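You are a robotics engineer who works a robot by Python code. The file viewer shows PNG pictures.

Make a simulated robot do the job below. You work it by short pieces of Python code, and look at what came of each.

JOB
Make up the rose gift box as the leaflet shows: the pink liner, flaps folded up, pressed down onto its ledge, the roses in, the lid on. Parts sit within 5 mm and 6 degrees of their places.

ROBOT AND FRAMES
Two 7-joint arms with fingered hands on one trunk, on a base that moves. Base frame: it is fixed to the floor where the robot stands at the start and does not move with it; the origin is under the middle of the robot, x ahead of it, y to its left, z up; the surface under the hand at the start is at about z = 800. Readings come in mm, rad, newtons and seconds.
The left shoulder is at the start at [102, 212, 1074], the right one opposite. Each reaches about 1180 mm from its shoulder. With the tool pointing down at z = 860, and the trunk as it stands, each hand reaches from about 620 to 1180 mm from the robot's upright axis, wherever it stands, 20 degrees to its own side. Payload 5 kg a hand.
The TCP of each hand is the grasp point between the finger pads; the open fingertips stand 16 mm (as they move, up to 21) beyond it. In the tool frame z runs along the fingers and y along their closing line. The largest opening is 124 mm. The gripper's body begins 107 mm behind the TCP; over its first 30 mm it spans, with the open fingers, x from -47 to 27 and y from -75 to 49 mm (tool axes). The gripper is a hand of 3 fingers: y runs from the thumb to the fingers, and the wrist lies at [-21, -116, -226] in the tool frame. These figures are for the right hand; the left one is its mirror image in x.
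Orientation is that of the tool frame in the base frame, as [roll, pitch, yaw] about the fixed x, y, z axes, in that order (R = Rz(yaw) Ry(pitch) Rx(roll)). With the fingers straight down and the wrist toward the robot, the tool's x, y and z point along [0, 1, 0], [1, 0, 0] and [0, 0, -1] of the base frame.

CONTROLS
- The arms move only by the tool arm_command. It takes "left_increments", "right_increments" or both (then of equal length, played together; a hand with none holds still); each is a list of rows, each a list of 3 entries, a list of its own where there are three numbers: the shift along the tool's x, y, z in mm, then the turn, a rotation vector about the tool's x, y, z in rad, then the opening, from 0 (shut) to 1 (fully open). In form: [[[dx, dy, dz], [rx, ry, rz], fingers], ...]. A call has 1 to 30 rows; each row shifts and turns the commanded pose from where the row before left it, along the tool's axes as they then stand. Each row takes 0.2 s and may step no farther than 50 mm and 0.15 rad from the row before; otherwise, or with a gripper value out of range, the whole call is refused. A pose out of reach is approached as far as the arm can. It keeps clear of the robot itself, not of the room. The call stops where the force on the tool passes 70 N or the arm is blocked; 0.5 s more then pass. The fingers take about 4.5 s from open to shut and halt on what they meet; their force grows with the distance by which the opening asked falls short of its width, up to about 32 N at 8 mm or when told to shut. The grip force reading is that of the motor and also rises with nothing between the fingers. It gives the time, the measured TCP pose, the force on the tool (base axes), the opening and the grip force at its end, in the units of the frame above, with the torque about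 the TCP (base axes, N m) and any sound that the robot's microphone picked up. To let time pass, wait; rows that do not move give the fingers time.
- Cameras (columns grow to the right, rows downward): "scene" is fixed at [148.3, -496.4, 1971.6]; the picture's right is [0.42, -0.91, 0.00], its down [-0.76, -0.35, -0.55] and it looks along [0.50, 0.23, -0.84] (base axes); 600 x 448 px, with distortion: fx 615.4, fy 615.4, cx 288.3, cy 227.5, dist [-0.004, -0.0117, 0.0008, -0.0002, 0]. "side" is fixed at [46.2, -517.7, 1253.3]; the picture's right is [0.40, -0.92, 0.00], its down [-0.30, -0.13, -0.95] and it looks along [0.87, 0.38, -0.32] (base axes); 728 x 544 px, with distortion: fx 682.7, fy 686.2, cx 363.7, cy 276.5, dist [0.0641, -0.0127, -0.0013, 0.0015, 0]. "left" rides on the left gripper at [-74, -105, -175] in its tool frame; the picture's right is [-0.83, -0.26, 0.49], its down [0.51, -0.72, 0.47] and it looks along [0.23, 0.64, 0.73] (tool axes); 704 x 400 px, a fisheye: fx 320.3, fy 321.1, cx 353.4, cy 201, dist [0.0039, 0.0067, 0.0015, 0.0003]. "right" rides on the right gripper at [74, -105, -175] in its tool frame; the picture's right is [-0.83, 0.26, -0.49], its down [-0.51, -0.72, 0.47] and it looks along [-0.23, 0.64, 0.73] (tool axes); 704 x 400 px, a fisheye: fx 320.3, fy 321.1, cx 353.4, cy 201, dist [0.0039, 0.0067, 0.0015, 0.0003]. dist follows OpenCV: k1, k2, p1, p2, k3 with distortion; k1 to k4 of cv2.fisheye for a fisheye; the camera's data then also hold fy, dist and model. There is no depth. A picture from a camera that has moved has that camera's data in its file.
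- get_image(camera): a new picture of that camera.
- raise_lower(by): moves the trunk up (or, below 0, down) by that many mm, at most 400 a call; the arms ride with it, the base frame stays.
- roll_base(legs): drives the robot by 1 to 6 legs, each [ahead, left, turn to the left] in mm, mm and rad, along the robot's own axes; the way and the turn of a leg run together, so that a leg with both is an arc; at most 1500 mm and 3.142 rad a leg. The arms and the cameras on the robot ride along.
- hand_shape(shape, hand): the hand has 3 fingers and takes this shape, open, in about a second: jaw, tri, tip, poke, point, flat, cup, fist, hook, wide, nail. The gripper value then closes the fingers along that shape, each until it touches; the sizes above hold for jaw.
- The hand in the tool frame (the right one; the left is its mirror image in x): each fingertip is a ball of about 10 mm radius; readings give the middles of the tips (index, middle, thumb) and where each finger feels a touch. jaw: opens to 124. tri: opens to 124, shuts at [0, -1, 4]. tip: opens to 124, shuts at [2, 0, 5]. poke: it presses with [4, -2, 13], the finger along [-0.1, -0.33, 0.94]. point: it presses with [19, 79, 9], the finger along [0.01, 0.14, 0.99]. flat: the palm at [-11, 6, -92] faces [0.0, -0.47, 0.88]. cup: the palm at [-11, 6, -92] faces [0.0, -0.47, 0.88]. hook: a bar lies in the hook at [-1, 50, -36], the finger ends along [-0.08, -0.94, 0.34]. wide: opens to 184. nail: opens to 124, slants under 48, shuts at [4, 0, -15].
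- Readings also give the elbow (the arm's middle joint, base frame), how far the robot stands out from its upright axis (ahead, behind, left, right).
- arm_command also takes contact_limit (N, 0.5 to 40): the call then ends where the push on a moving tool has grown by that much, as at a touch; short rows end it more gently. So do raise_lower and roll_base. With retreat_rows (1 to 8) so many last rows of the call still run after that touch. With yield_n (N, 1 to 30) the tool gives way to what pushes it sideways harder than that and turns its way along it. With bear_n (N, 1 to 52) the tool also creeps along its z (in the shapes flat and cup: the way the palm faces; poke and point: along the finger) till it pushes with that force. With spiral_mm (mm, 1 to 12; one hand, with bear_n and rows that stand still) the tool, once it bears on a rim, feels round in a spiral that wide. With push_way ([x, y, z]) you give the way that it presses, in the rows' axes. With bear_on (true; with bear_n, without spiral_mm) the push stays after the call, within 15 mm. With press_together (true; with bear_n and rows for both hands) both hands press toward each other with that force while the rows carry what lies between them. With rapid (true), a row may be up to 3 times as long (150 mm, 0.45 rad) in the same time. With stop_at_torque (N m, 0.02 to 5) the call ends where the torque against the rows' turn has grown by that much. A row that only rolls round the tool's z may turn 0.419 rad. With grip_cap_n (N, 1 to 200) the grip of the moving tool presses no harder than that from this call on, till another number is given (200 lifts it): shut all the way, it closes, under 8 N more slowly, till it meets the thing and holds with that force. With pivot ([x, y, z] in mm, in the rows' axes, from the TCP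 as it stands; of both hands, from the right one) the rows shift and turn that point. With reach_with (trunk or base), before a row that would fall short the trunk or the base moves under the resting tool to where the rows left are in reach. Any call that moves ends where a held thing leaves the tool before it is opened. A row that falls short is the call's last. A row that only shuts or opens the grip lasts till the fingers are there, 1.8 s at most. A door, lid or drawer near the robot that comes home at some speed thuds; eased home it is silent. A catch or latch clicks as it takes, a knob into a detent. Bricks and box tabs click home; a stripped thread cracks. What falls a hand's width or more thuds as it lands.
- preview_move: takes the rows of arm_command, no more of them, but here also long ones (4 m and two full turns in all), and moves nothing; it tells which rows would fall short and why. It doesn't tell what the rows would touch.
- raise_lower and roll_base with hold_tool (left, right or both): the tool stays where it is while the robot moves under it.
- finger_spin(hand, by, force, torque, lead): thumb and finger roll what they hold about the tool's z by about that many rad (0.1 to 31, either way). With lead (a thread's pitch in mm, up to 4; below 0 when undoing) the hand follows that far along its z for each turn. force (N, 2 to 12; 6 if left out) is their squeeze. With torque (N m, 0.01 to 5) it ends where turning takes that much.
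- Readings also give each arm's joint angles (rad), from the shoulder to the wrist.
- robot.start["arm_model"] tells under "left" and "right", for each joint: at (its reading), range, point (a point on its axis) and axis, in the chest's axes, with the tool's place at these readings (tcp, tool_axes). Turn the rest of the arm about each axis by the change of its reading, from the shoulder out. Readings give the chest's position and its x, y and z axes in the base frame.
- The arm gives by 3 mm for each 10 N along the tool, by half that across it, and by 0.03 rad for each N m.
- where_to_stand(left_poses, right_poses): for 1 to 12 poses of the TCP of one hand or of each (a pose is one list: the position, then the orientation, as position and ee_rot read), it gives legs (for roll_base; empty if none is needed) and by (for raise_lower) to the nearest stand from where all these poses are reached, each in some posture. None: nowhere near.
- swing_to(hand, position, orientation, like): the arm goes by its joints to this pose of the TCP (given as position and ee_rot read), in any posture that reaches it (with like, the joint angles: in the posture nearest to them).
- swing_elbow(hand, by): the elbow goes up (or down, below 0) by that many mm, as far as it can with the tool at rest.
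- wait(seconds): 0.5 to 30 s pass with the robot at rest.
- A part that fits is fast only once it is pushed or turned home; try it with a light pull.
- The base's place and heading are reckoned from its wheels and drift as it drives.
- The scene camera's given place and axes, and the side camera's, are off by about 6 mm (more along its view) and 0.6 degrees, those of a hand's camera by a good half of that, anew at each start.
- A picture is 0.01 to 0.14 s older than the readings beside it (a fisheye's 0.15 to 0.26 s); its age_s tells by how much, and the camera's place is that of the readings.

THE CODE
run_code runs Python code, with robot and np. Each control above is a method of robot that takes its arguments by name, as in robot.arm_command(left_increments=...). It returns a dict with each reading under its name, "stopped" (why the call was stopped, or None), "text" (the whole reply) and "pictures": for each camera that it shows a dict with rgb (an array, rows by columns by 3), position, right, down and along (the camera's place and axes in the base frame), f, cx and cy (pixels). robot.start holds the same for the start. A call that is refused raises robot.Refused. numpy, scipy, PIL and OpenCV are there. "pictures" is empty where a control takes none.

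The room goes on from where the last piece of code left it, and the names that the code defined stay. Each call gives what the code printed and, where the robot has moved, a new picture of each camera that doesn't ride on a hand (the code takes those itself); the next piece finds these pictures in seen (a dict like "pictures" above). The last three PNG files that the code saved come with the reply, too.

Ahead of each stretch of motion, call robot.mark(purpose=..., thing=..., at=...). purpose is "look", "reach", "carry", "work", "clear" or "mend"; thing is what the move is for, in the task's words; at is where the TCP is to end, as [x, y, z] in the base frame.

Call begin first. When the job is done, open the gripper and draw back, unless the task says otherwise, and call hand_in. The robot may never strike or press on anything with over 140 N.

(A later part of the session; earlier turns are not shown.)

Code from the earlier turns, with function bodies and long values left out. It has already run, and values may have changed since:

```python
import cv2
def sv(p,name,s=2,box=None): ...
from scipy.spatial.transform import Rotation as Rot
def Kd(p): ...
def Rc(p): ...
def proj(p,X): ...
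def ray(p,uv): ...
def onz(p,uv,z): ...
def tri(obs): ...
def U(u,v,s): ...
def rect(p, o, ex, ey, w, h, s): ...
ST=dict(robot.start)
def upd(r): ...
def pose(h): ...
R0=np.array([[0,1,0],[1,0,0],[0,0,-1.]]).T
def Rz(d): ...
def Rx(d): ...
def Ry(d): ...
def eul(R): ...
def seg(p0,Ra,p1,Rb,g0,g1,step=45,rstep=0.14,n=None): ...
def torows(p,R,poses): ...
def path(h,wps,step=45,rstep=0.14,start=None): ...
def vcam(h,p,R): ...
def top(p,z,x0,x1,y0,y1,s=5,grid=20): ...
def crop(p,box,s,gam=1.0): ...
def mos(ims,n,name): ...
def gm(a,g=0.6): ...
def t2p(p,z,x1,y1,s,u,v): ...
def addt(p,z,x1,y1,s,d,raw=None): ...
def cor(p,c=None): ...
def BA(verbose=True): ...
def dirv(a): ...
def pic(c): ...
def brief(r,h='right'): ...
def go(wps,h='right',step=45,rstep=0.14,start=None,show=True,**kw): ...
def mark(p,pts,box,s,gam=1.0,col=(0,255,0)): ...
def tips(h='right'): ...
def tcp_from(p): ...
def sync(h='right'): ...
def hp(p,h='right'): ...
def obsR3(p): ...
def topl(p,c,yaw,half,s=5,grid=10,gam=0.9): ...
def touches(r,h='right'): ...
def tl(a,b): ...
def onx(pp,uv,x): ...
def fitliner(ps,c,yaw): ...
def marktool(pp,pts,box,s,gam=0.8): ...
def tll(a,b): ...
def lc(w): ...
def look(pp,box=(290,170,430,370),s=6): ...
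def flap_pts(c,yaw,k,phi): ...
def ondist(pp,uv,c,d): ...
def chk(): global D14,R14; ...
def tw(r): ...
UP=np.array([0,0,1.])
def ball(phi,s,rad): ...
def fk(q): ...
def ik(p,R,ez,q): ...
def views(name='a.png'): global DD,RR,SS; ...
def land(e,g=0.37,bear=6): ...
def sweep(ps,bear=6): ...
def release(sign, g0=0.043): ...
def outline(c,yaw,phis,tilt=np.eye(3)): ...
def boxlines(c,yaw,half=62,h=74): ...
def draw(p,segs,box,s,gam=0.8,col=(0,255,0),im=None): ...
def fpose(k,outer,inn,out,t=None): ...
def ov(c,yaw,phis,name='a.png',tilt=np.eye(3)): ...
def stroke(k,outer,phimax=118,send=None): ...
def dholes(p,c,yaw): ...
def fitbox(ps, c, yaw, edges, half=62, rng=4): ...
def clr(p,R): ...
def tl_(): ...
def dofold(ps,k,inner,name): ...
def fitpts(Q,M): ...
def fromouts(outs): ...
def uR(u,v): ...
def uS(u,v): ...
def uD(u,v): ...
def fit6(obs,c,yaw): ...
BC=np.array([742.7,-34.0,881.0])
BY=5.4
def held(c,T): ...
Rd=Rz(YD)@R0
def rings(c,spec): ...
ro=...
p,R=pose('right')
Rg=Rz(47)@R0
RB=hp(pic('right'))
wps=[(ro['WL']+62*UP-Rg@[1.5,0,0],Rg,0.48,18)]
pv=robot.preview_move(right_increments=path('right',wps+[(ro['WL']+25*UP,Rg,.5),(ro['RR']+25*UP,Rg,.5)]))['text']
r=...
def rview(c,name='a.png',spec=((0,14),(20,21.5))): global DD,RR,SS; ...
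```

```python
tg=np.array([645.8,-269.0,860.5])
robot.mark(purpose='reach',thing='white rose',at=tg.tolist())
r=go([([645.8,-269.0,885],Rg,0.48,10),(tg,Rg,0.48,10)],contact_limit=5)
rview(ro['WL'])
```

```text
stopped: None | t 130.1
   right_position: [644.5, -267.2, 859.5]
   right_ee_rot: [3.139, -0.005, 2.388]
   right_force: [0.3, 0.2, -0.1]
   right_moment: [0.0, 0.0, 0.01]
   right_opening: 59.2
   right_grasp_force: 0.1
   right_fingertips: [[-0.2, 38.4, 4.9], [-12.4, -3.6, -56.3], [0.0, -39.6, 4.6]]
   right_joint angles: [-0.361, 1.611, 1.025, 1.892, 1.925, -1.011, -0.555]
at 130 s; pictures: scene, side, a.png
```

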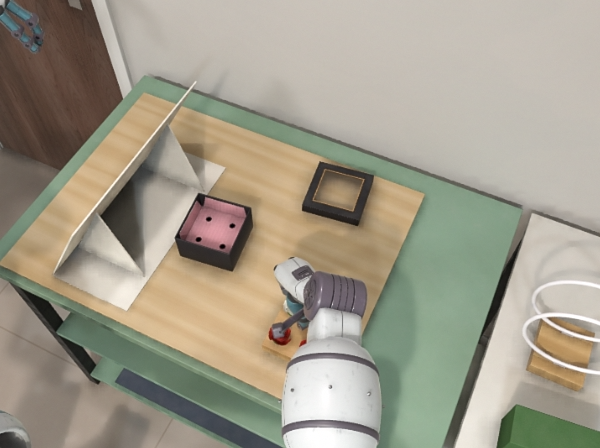

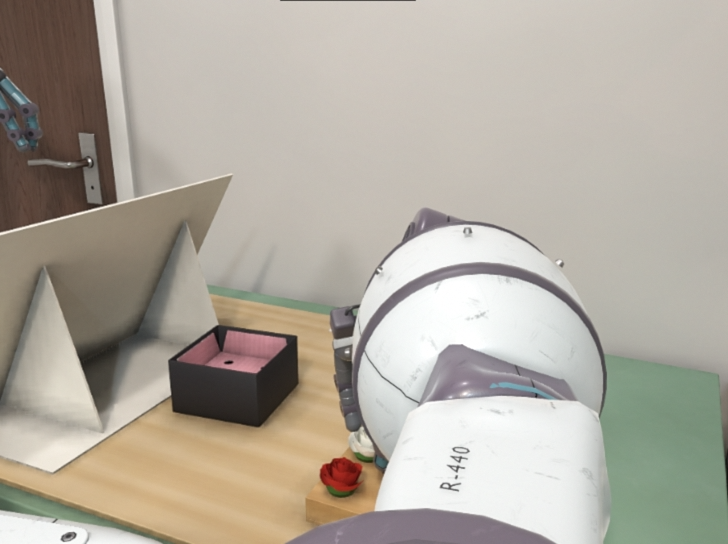

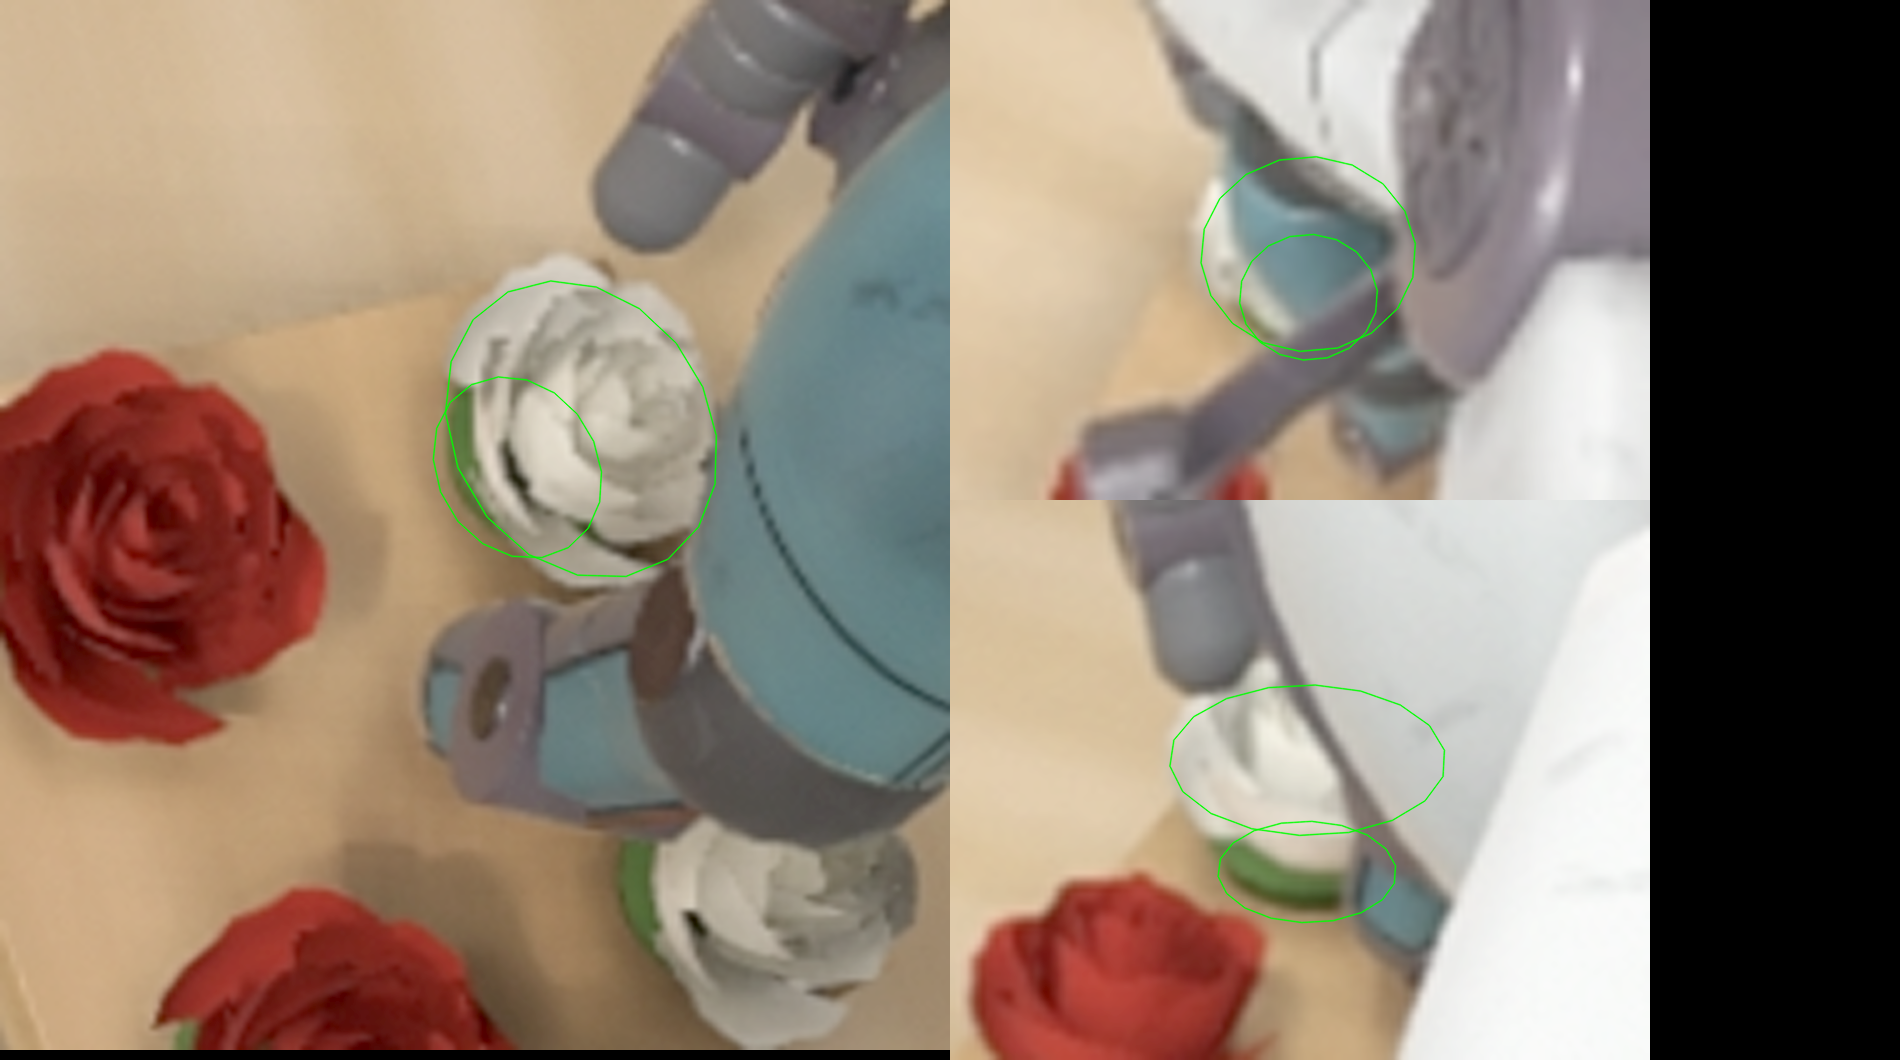

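```python
r=upd(robot.arm_command(right_increments=[[[0,0,0],[0,0,0],0.15]],grip_cap_n=5))
brief(r);print(tw(r))
rview(ro['WL'])
```

```text
stopped: None | t 131.4
   right_position: [644.5, -267.1, 859.6]
   right_ee_rot: [3.137, -0.005, 2.388]
   right_force: [0.6, 0.3, 0.5]
   right_mean force: [0.06, 0.18, 0.16]
   right_moment: [0.0, 0.0, -0.02]
   right_opening: 43.0
   right_grasp_force: 5.2
   right_fingertips: [[1.2, 30.3, 5.4], [-11.7, -3.7, -64.1], [0.6, -31.4, 2.5]]
   right_touch: [[0.9, 23.3, 5.0], -, [-0.7, -23.0, 2.3]]
   right_joint angles: [-0.363, 1.611, 1.025, 1.892, 1.925, -1.009, -0.555]
[array([ 659.78, -249.46,  854.71]), None, array([ 629.27, -284.34,  857.19])]
at 131 s; pictures: scene, side, a.png
```

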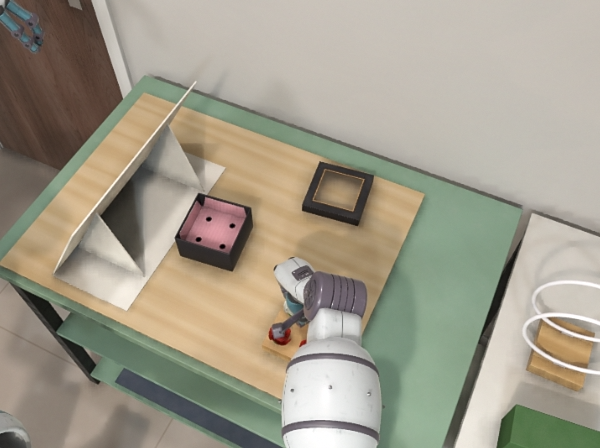

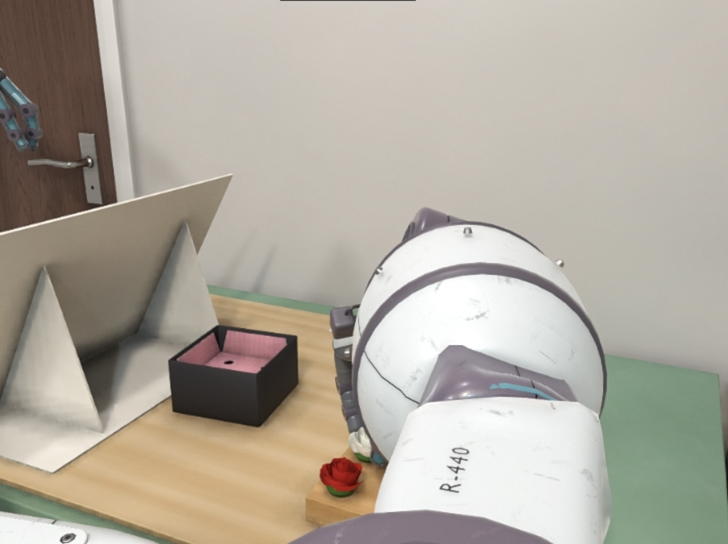

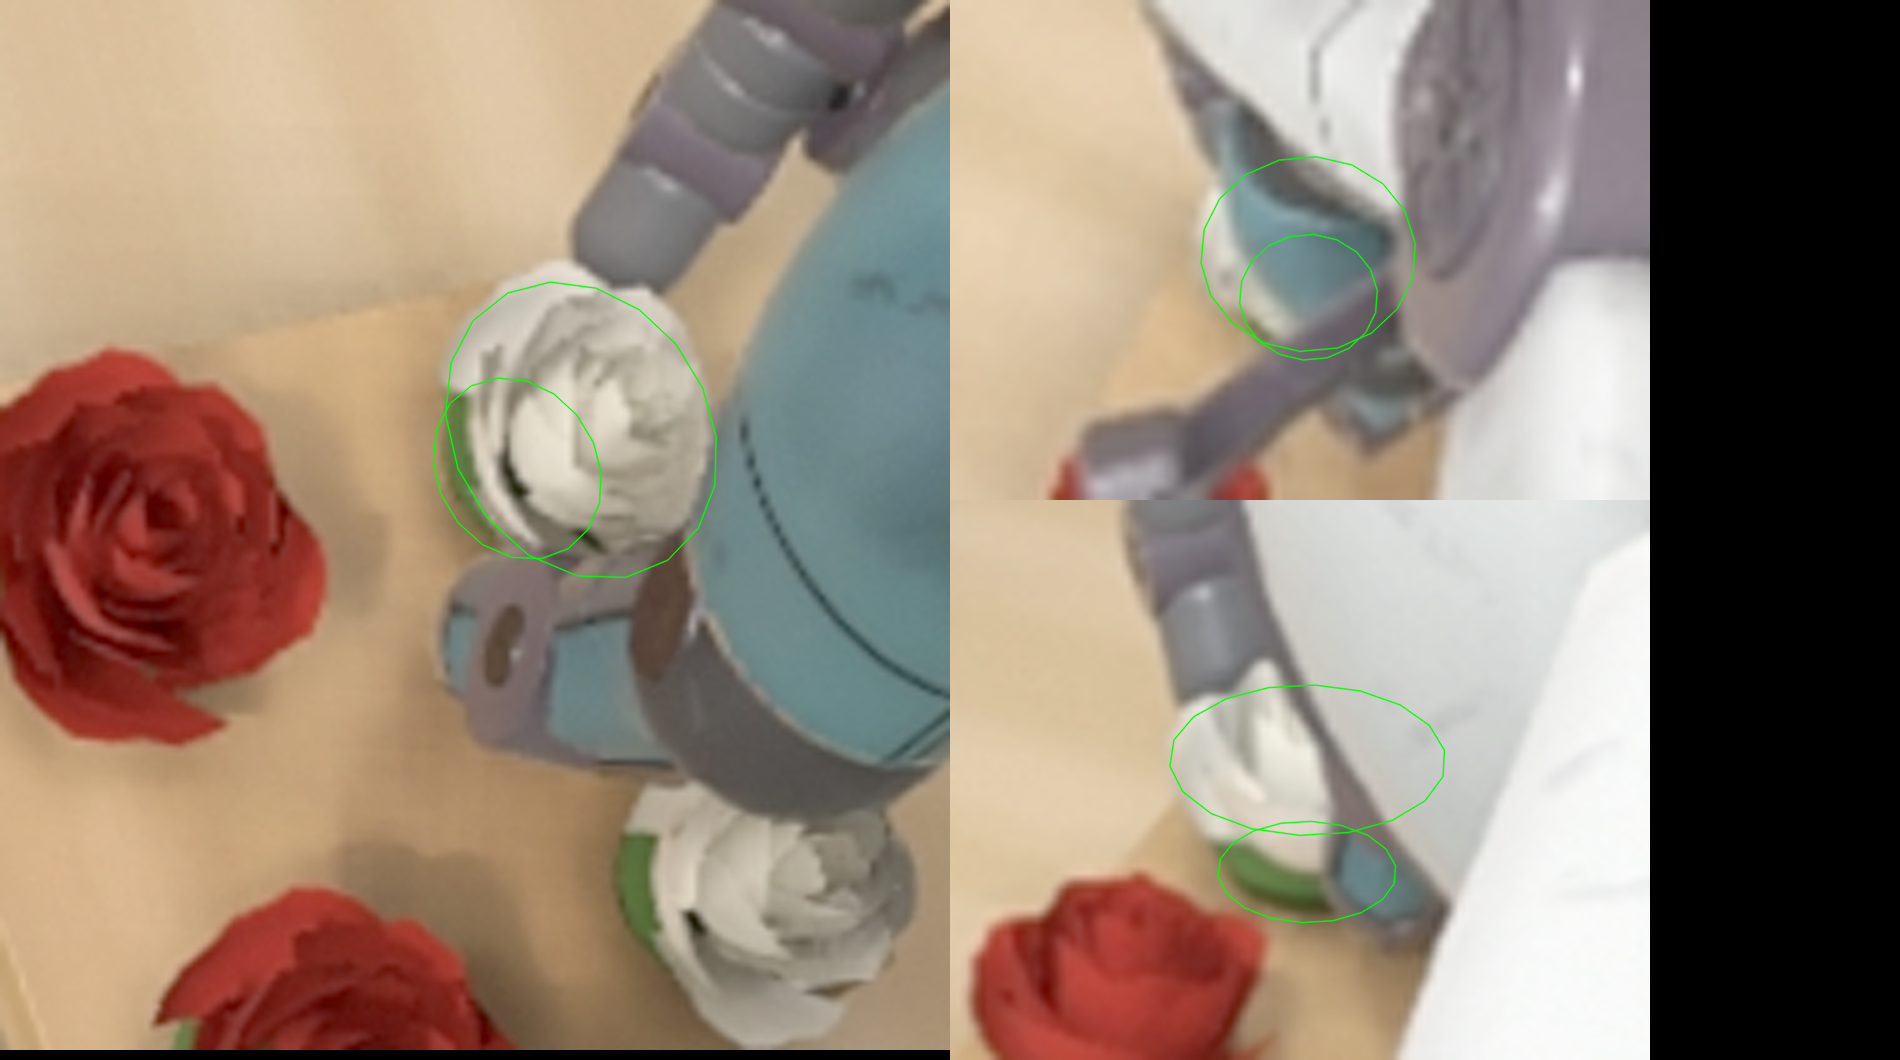

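```python
HO={k:BC+28.15*(a*dirv(BY)+b*dirv(BY+90))-39.5*UP for k,(a,b) in dict(FL=(1,1),FR=(1,-1),NL=(-1,1),NR=(-1,-1)).items()}
print(HO)
p,R=pose('right')
tg=HO['FL']-2.5*dirv(50.4);tg[2]=945
wps=[(p+30*UP,R,0.15,8),(p+60*UP,R,0.15,30),(p+np.array([20,45,90]),Rg,0.15,45),(tg+np.array([-15,-35,8]),Rd,0.15,45),(tg,Rd,0.15,20)]
print(robot.preview_move(right_increments=path('right',wps))['text']);print(clr(tg,Rd))
robot.mark(purpose='carry',thing='white rose',at=[*tg[:2],870.])
r=go(wps)
p,R=pose('right');rview(p-26.5*UP)
```

```text
{'FL': array([768.08,  -3.33, 841.5 ]), 'FR': array([773.37, -59.38, 841.5 ]), 'NL': array([712.03,  -8.62, 841.5 ]), 'NR': array([717.32, -64.67, 841.5 ])}
every row is in reach
right fingertips at the last pose, as now bent (base frame): [[784.0, 17.0, 938.0], [773.0, -17.0, 1008.0], [746.0, -31.0, 941.0]]
49.8
stopped: None | t 134.8
   right_position: [766.2, -5.2, 943.5]
   right_ee_rot: [-3.139, -0.002, 2.448]
   right_force: [-0.3, -0.1, -0.4]
   right_moment: [0.0, 0.0, 0.01]
   right_opening: 42.9
   right_grasp_force: 4.7
   right_fingertips: [[1.2, 30.3, 5.4], [-12.2, -2.8, -67.8], [0.6, -31.4, 2.5]]
   right_touch: [[1.2, 23.0, 3.9], -, [-0.4, -23.3, 2.7]]
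   right_joint angles: [-0.45, 2.161, 1.152, 1.824, 1.899, -0.855, -0.133]
at 135 s; pictures: scene, side, a.png
```

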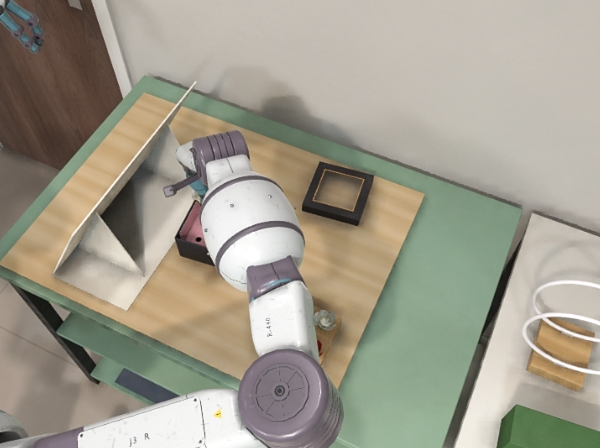

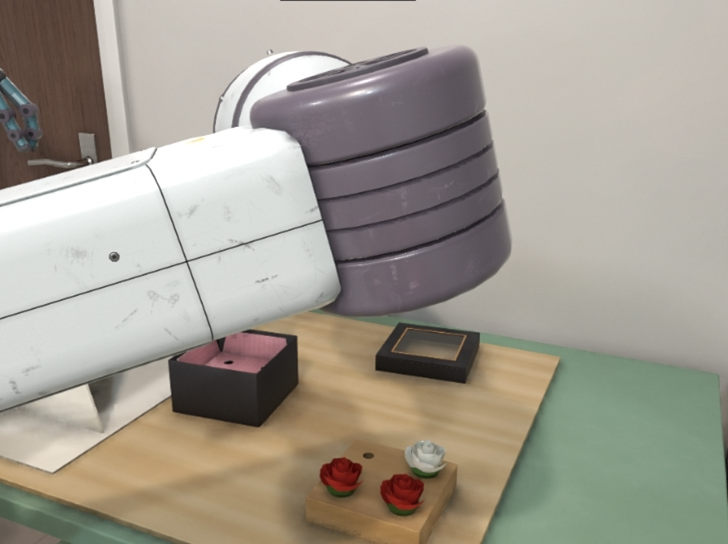

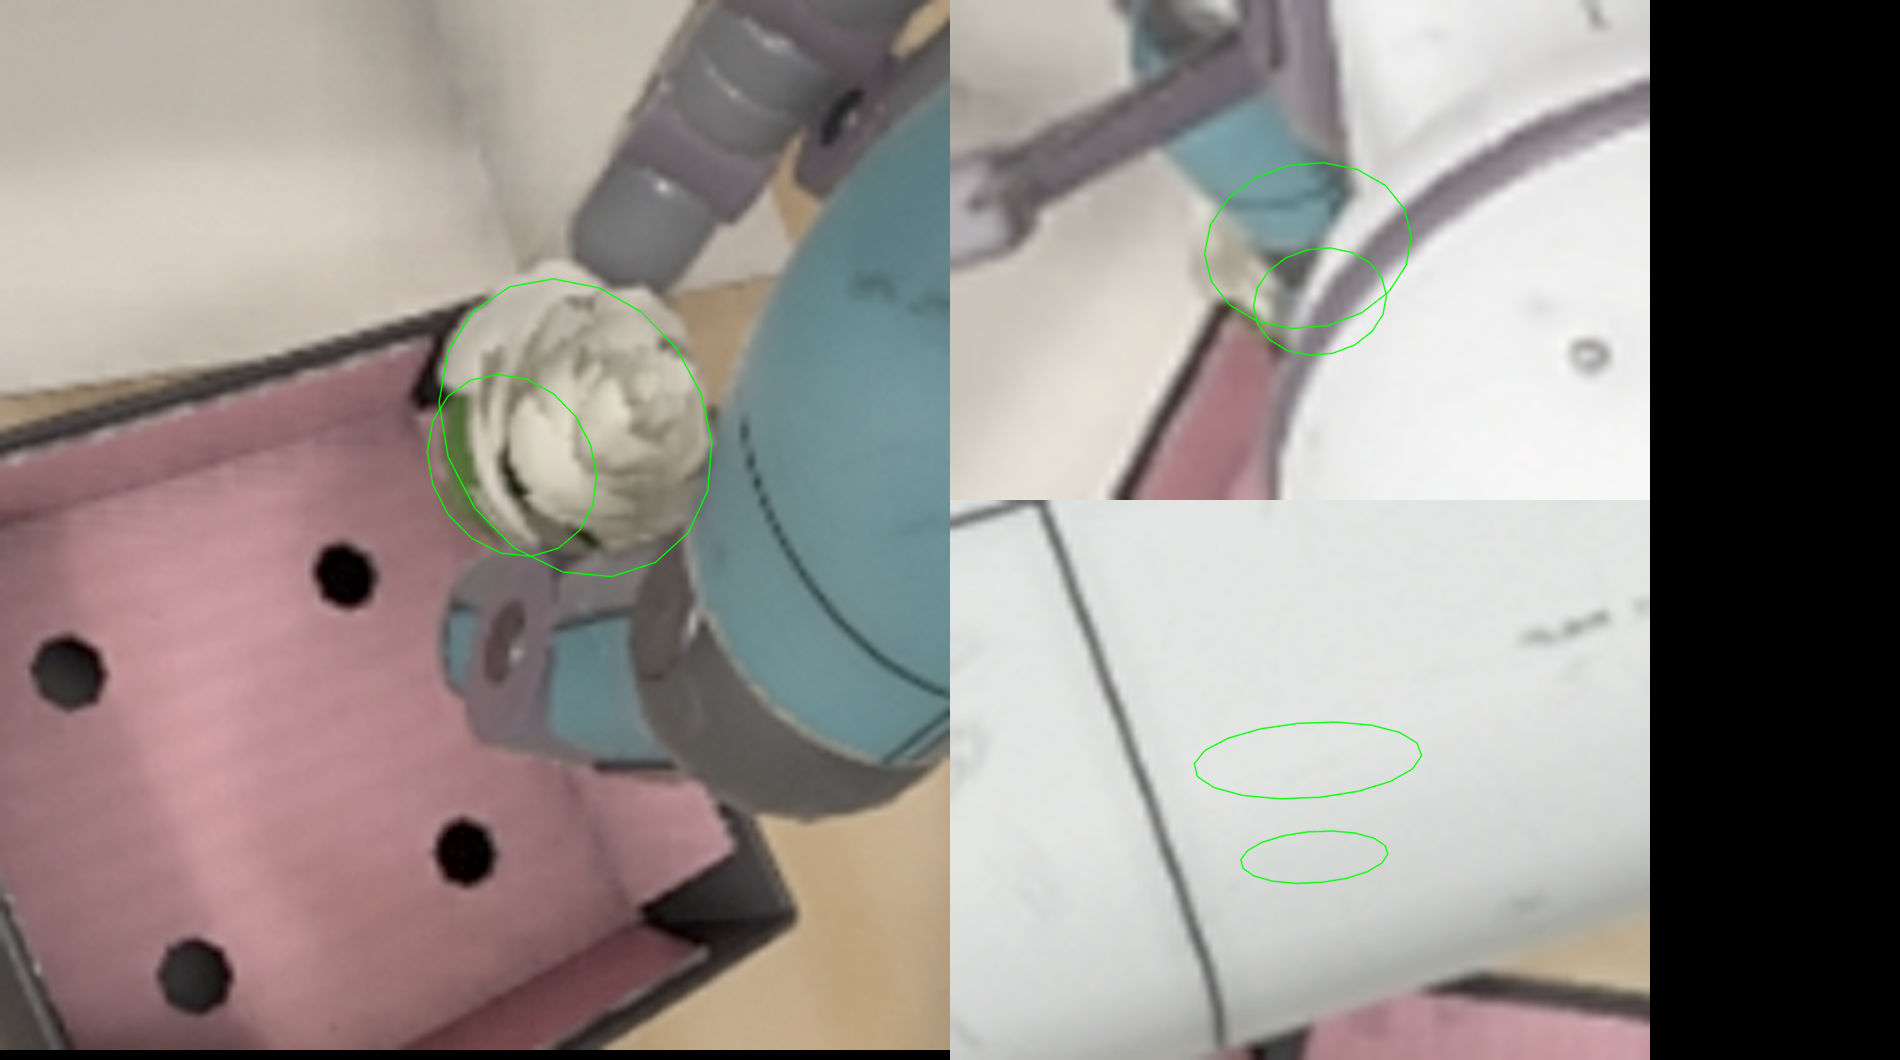

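```python
print(fitliner([RR],BC-39.5*UP,BY))
print('block hole',onz(cor(DD),(368.5,455.7),833))
mos([crop(DD,(300,430,460,544),6,0.8),crop(RR,(300,225,400,335),8,0.7)],2,'a.png')
```

```text
[[ 29.44  24.47 120.94]
 [ 29.15 -32.44 123.  ]
 [-27.33  24.64 127.75]
 [-27.62 -32.4  136.19]]
(array([743.98, -37.83, 841.5 ]), np.float64(5.199960529403344))
block hole [[ 647.18 -267.99  833.  ]]
at 135 s; pictures: a.png
```

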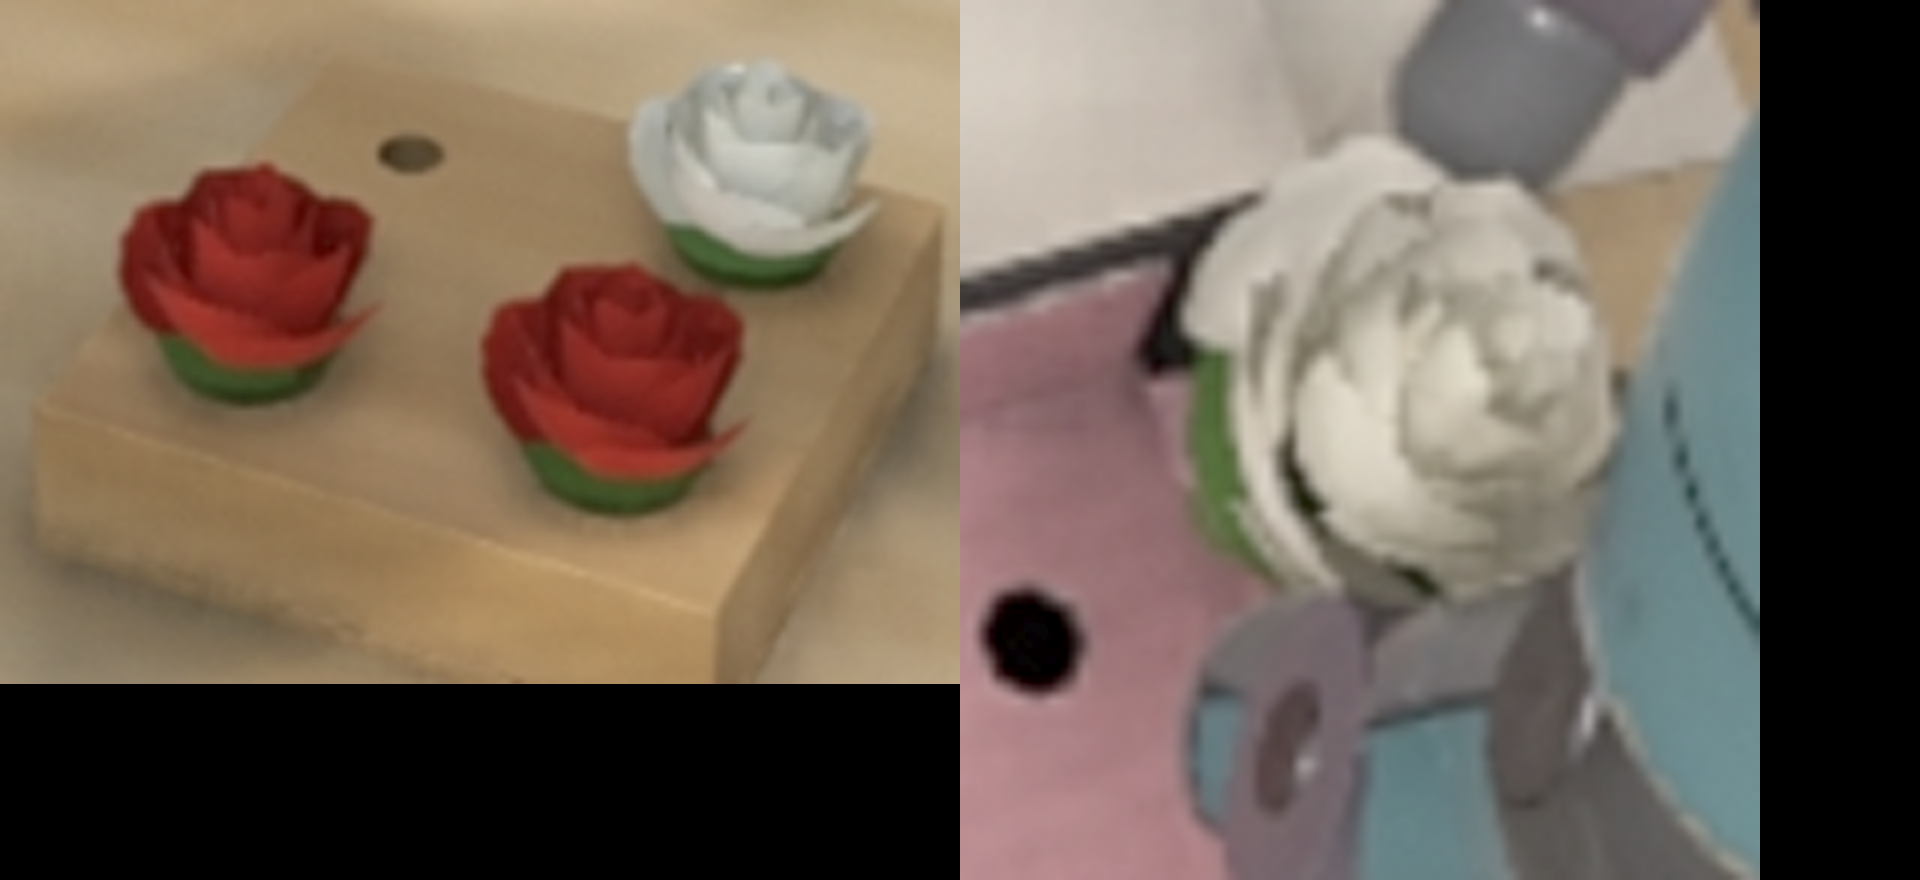

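```python
def tilt(R,az,deg): # tool z swings toward azimuth az
    return Rot.from_rotvec(-np.radians(deg)*dirv(az+90)).as_matrix()@R
Rt=tilt(Rd,50.4,8);print(Rt[:,2])
h=HO['FL']+np.array([1.2,-3.2,0])
tg=h-33*Rt[:,2];tg[2]=898;print(tg)
r=go([(tg+8*UP,Rt,0.15,14),(tg,Rt,0.15,8)])
p,R=pose('right');rview(p+26.5*R[:,2])
print(fitliner([RR],BC-39.5*UP,BY))
```

```text
[ 0.09  0.11 -0.99]
[766.35 -10.06 898.  ]
stopped: None | t 136.0
   right_position: [764.7, -12.3, 898.8]
   right_ee_rot: [3.003, 0.002, 2.452]
   right_force: [0.4, -0.5, 0.0]
   right_moment: [0.01, 0.0, 0.02]
   right_opening: 42.9
   right_grasp_force: 5.5
   right_fingertips: [[1.2, 30.3, 5.4], [-12.2, -2.8, -67.8], [1.2, -31.6, 2.9]]
   right_touch: [[0.8, 21.7, 4.1], -, [-0.3, -24.3, 3.2]]
   right_joint angles: [-0.552, 2.068, 1.162, 1.883, 1.85, -0.67, -0.188]
[[ 26.98  26.07 122.69]
 [ 26.87 -30.18 121.12]
 [-29.26  26.16 130.12]
 [-29.2  -30.2  134.31]]
(array([741.74, -36.14, 841.5 ]), np.float64(5.3703210412347575))
at 136 s; pictures: scene, side, a.png
```

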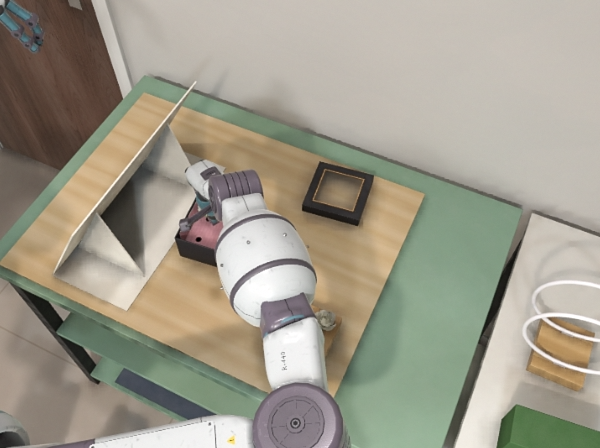

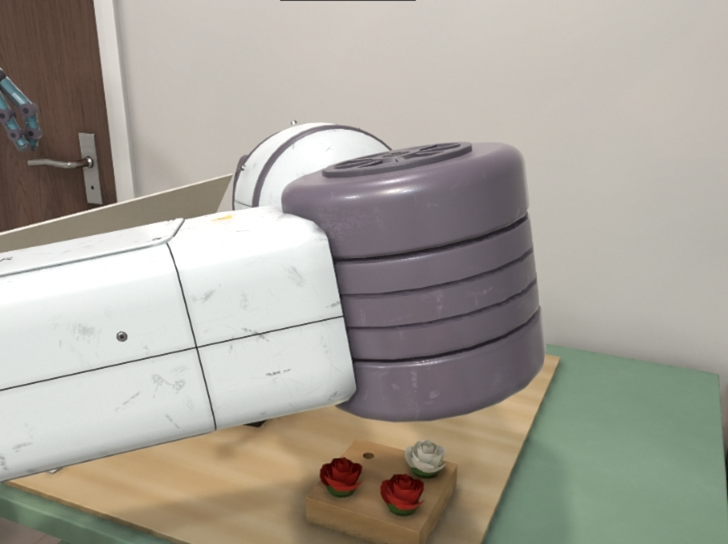

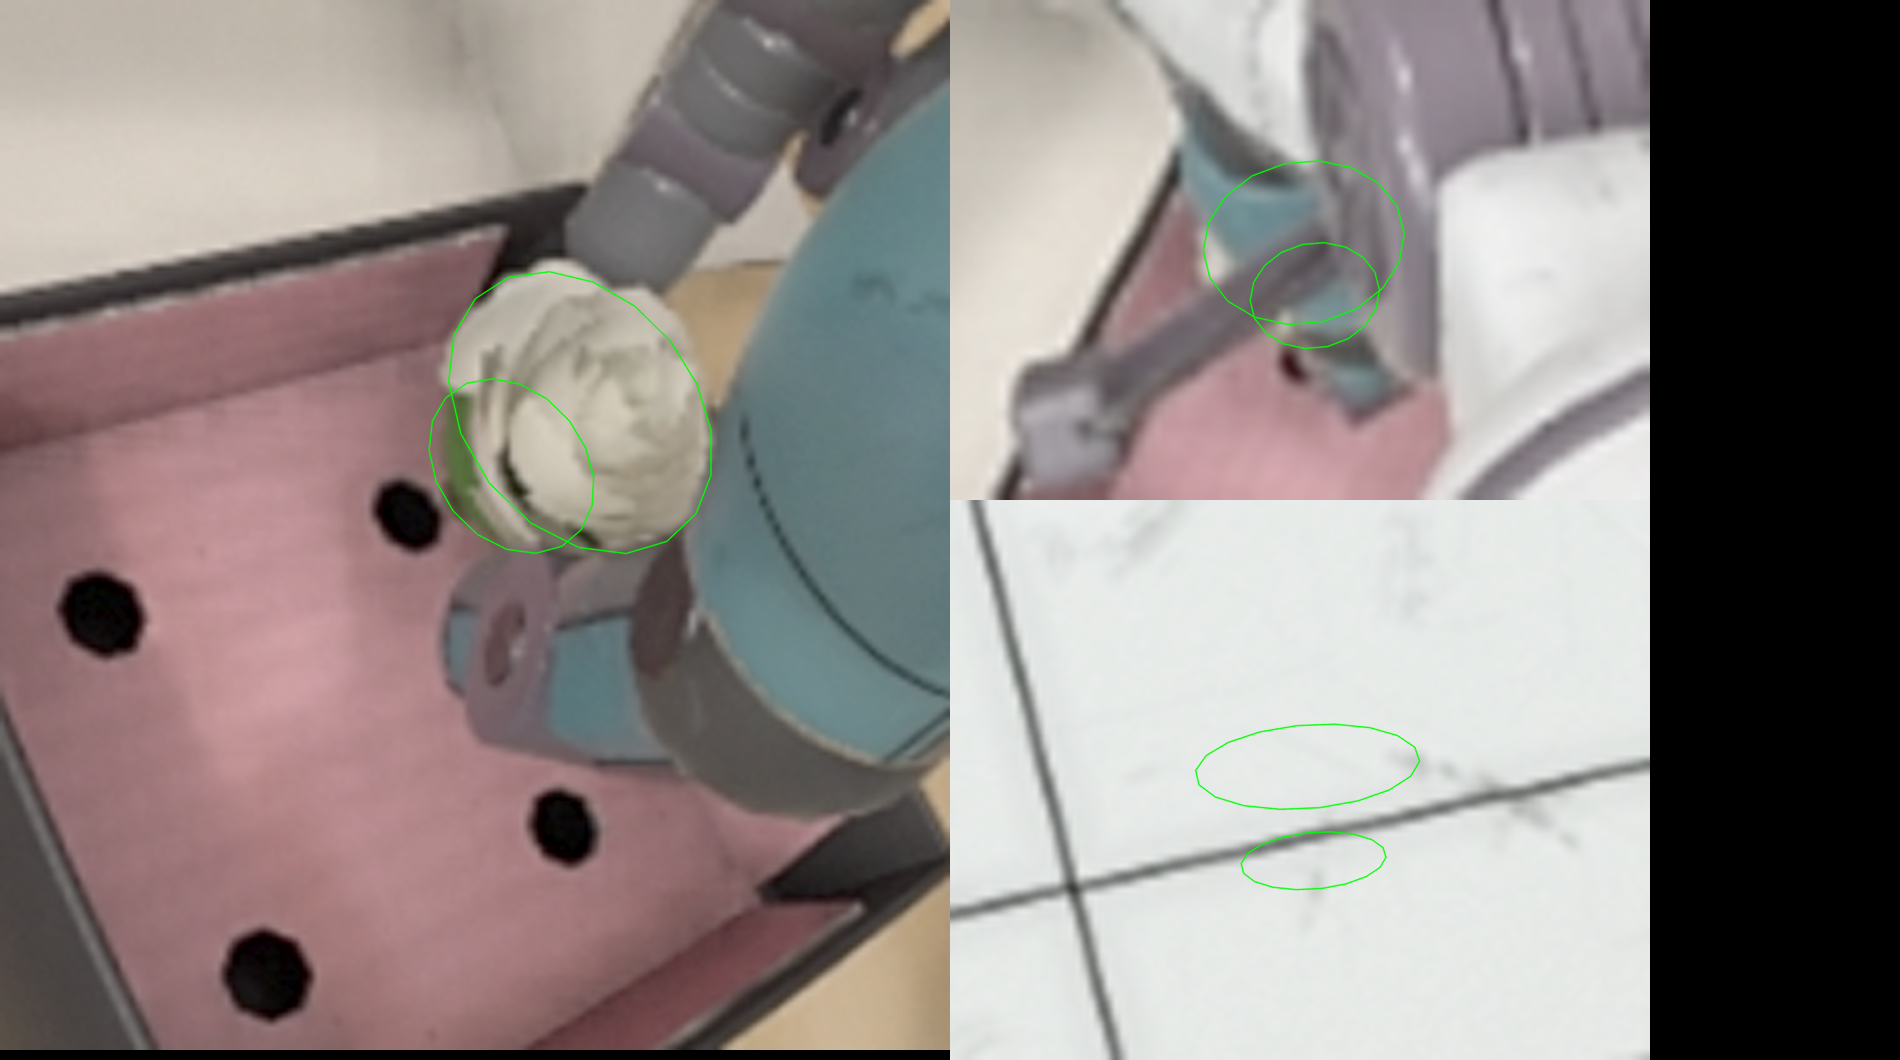

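```python
def holeerr(k,off=(-0.8,-0.5,37)):
    c,y=fitliner([RR],BC-39.5*UP,BY)
    a,b=dict(FL=(1,1),FR=(1,-1),NL=(-1,1),NR=(-1,-1))[k]
    h=c+28.15*(a*dirv(y)+b*dirv(y+90));p,R=pose('right');s=p+R@np.array(off)
    print('liner',c,y,'hole',h,'stem',s,'need',h-s);return h-s
e=holeerr('FL')
p,R=pose('right');tg=p+np.array([e[0]*0.85,e[1]*0.85,-12])
r=go([(tg+4*UP,Rt,0.15,5),(tg,Rt,0.15,4)],contact_limit=3.5)
p,R=pose('right');rview(p+26.5*R[:,2]);e=holeerr('FL')
```

```text
[[ 26.98  26.07 122.69]
 [ 26.87 -30.18 121.12]
 [-29.26  26.16 130.12]
 [-29.2  -30.2  134.31]]
liner [741.74 -36.14 841.5 ] 5.3703210412347575 hole [767.14  -5.48 841.5 ] stem [768.31  -9.29 862.09] need [ -1.18   3.82 -20.59]
stopped: None | t 137.1
   right_position: [764.5, -9.1, 885.5]
   right_ee_rot: [3.003, 0.002, 2.452]
   right_force: [0.3, 0.2, 0.0]
   right_moment: [0.0, 0.0, -0.01]
   right_opening: 42.9
   right_grasp_force: 4.8
   right_fingertips: [[1.2, 30.3, 5.4], [-12.2, -2.8, -67.8], [1.2, -31.6, 2.9]]
   right_touch: [[0.7, 22.4, 4.8], -, [0.6, -23.6, 2.8]]
   right_joint angles: [-0.562, 2.073, 1.148, 1.887, 1.833, -0.646, -0.18]
[[ 26.88 -29.02 125.88]
 [-29.25  27.37 134.38]
 [-29.2  -29.01 138.38]]
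liner [741.65 -34.95 841.5 ] 5.344226351364136 hole [767.06  -4.3  841.5 ] stem [768.11  -6.09 848.79] need [-1.05  1.8  -7.29]
at 137 s; pictures: scene, side, a.png
```

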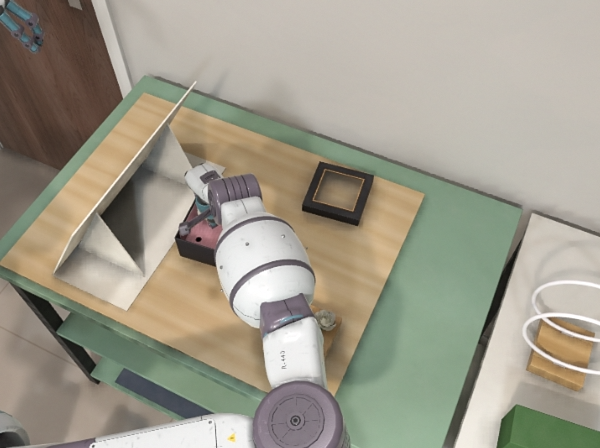

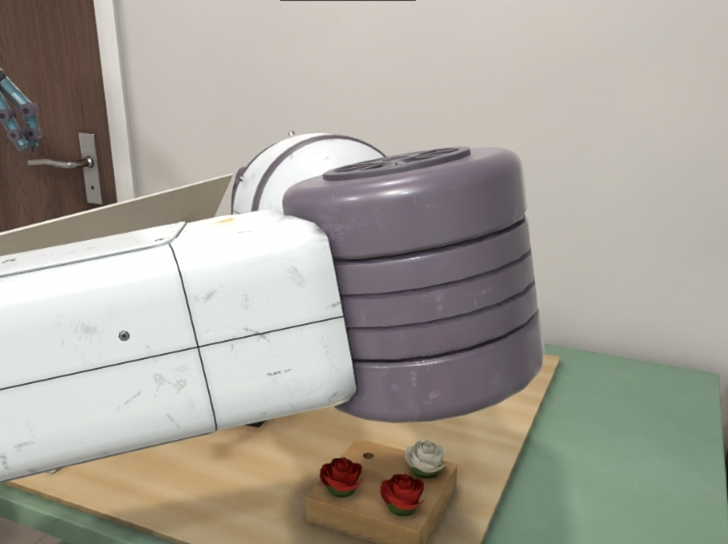

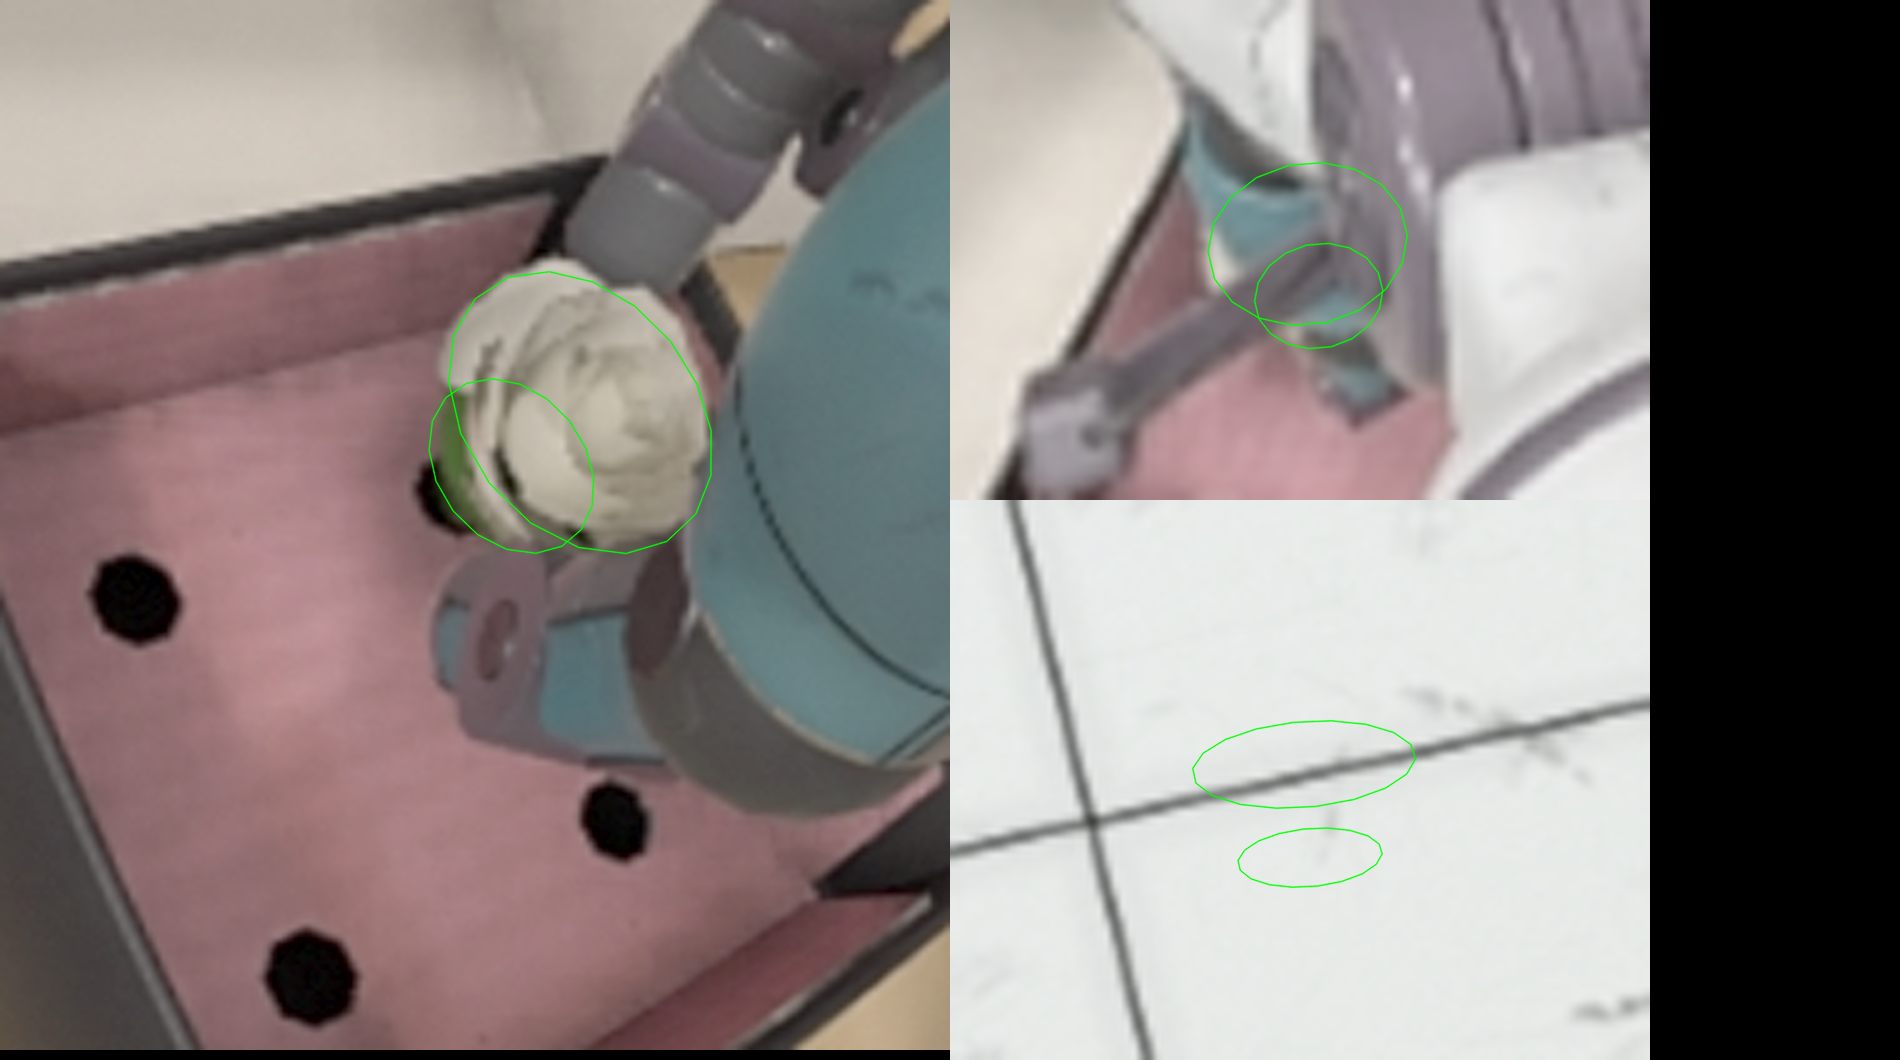

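```python
p,R=pose('right');tg=p+np.array([-0.6,0.8,-14])
r=go([(p+np.array([-0.6,0.8,-3]),Rt,0.15,4),(tg,Rt,0.15,2.5)],contact_limit=3.5)
p,R=pose('right');rview(p+26.5*R[:,2]);e=holeerr('FL')
```

```text
stopped: None | t 138.6
   right_position: [763.8, -6.4, 872.1]
   right_ee_rot: [3.001, 0.002, 2.452]
   right_force: [0.9, -0.5, -0.2]
   right_moment: [0.04, 0.02, -0.05]
   right_opening: 42.8
   right_grasp_force: 4.9
   right_fingertips: [[1.2, 30.3, 5.4], [-12.2, -2.8, -67.8], [1.0, -32.0, 2.7]]
   right_touch: [[3.0, 24.8, 2.9], -, [-0.3, -23.5, 2.2]]
   right_joint angles: [-0.574, 2.077, 1.136, 1.89, 1.817, -0.621, -0.173]
[[-29.04  27.68 136.44]
 [-28.75 -28.84 143.38]]
liner [742.   -34.51 841.5 ] 5.693040153419494 hole [767.22  -3.7  841.5 ] stem [767.46  -3.34 835.4 ] need [-0.24 -0.37  6.1 ]
at 139 s; pictures: scene, side, a.png
```

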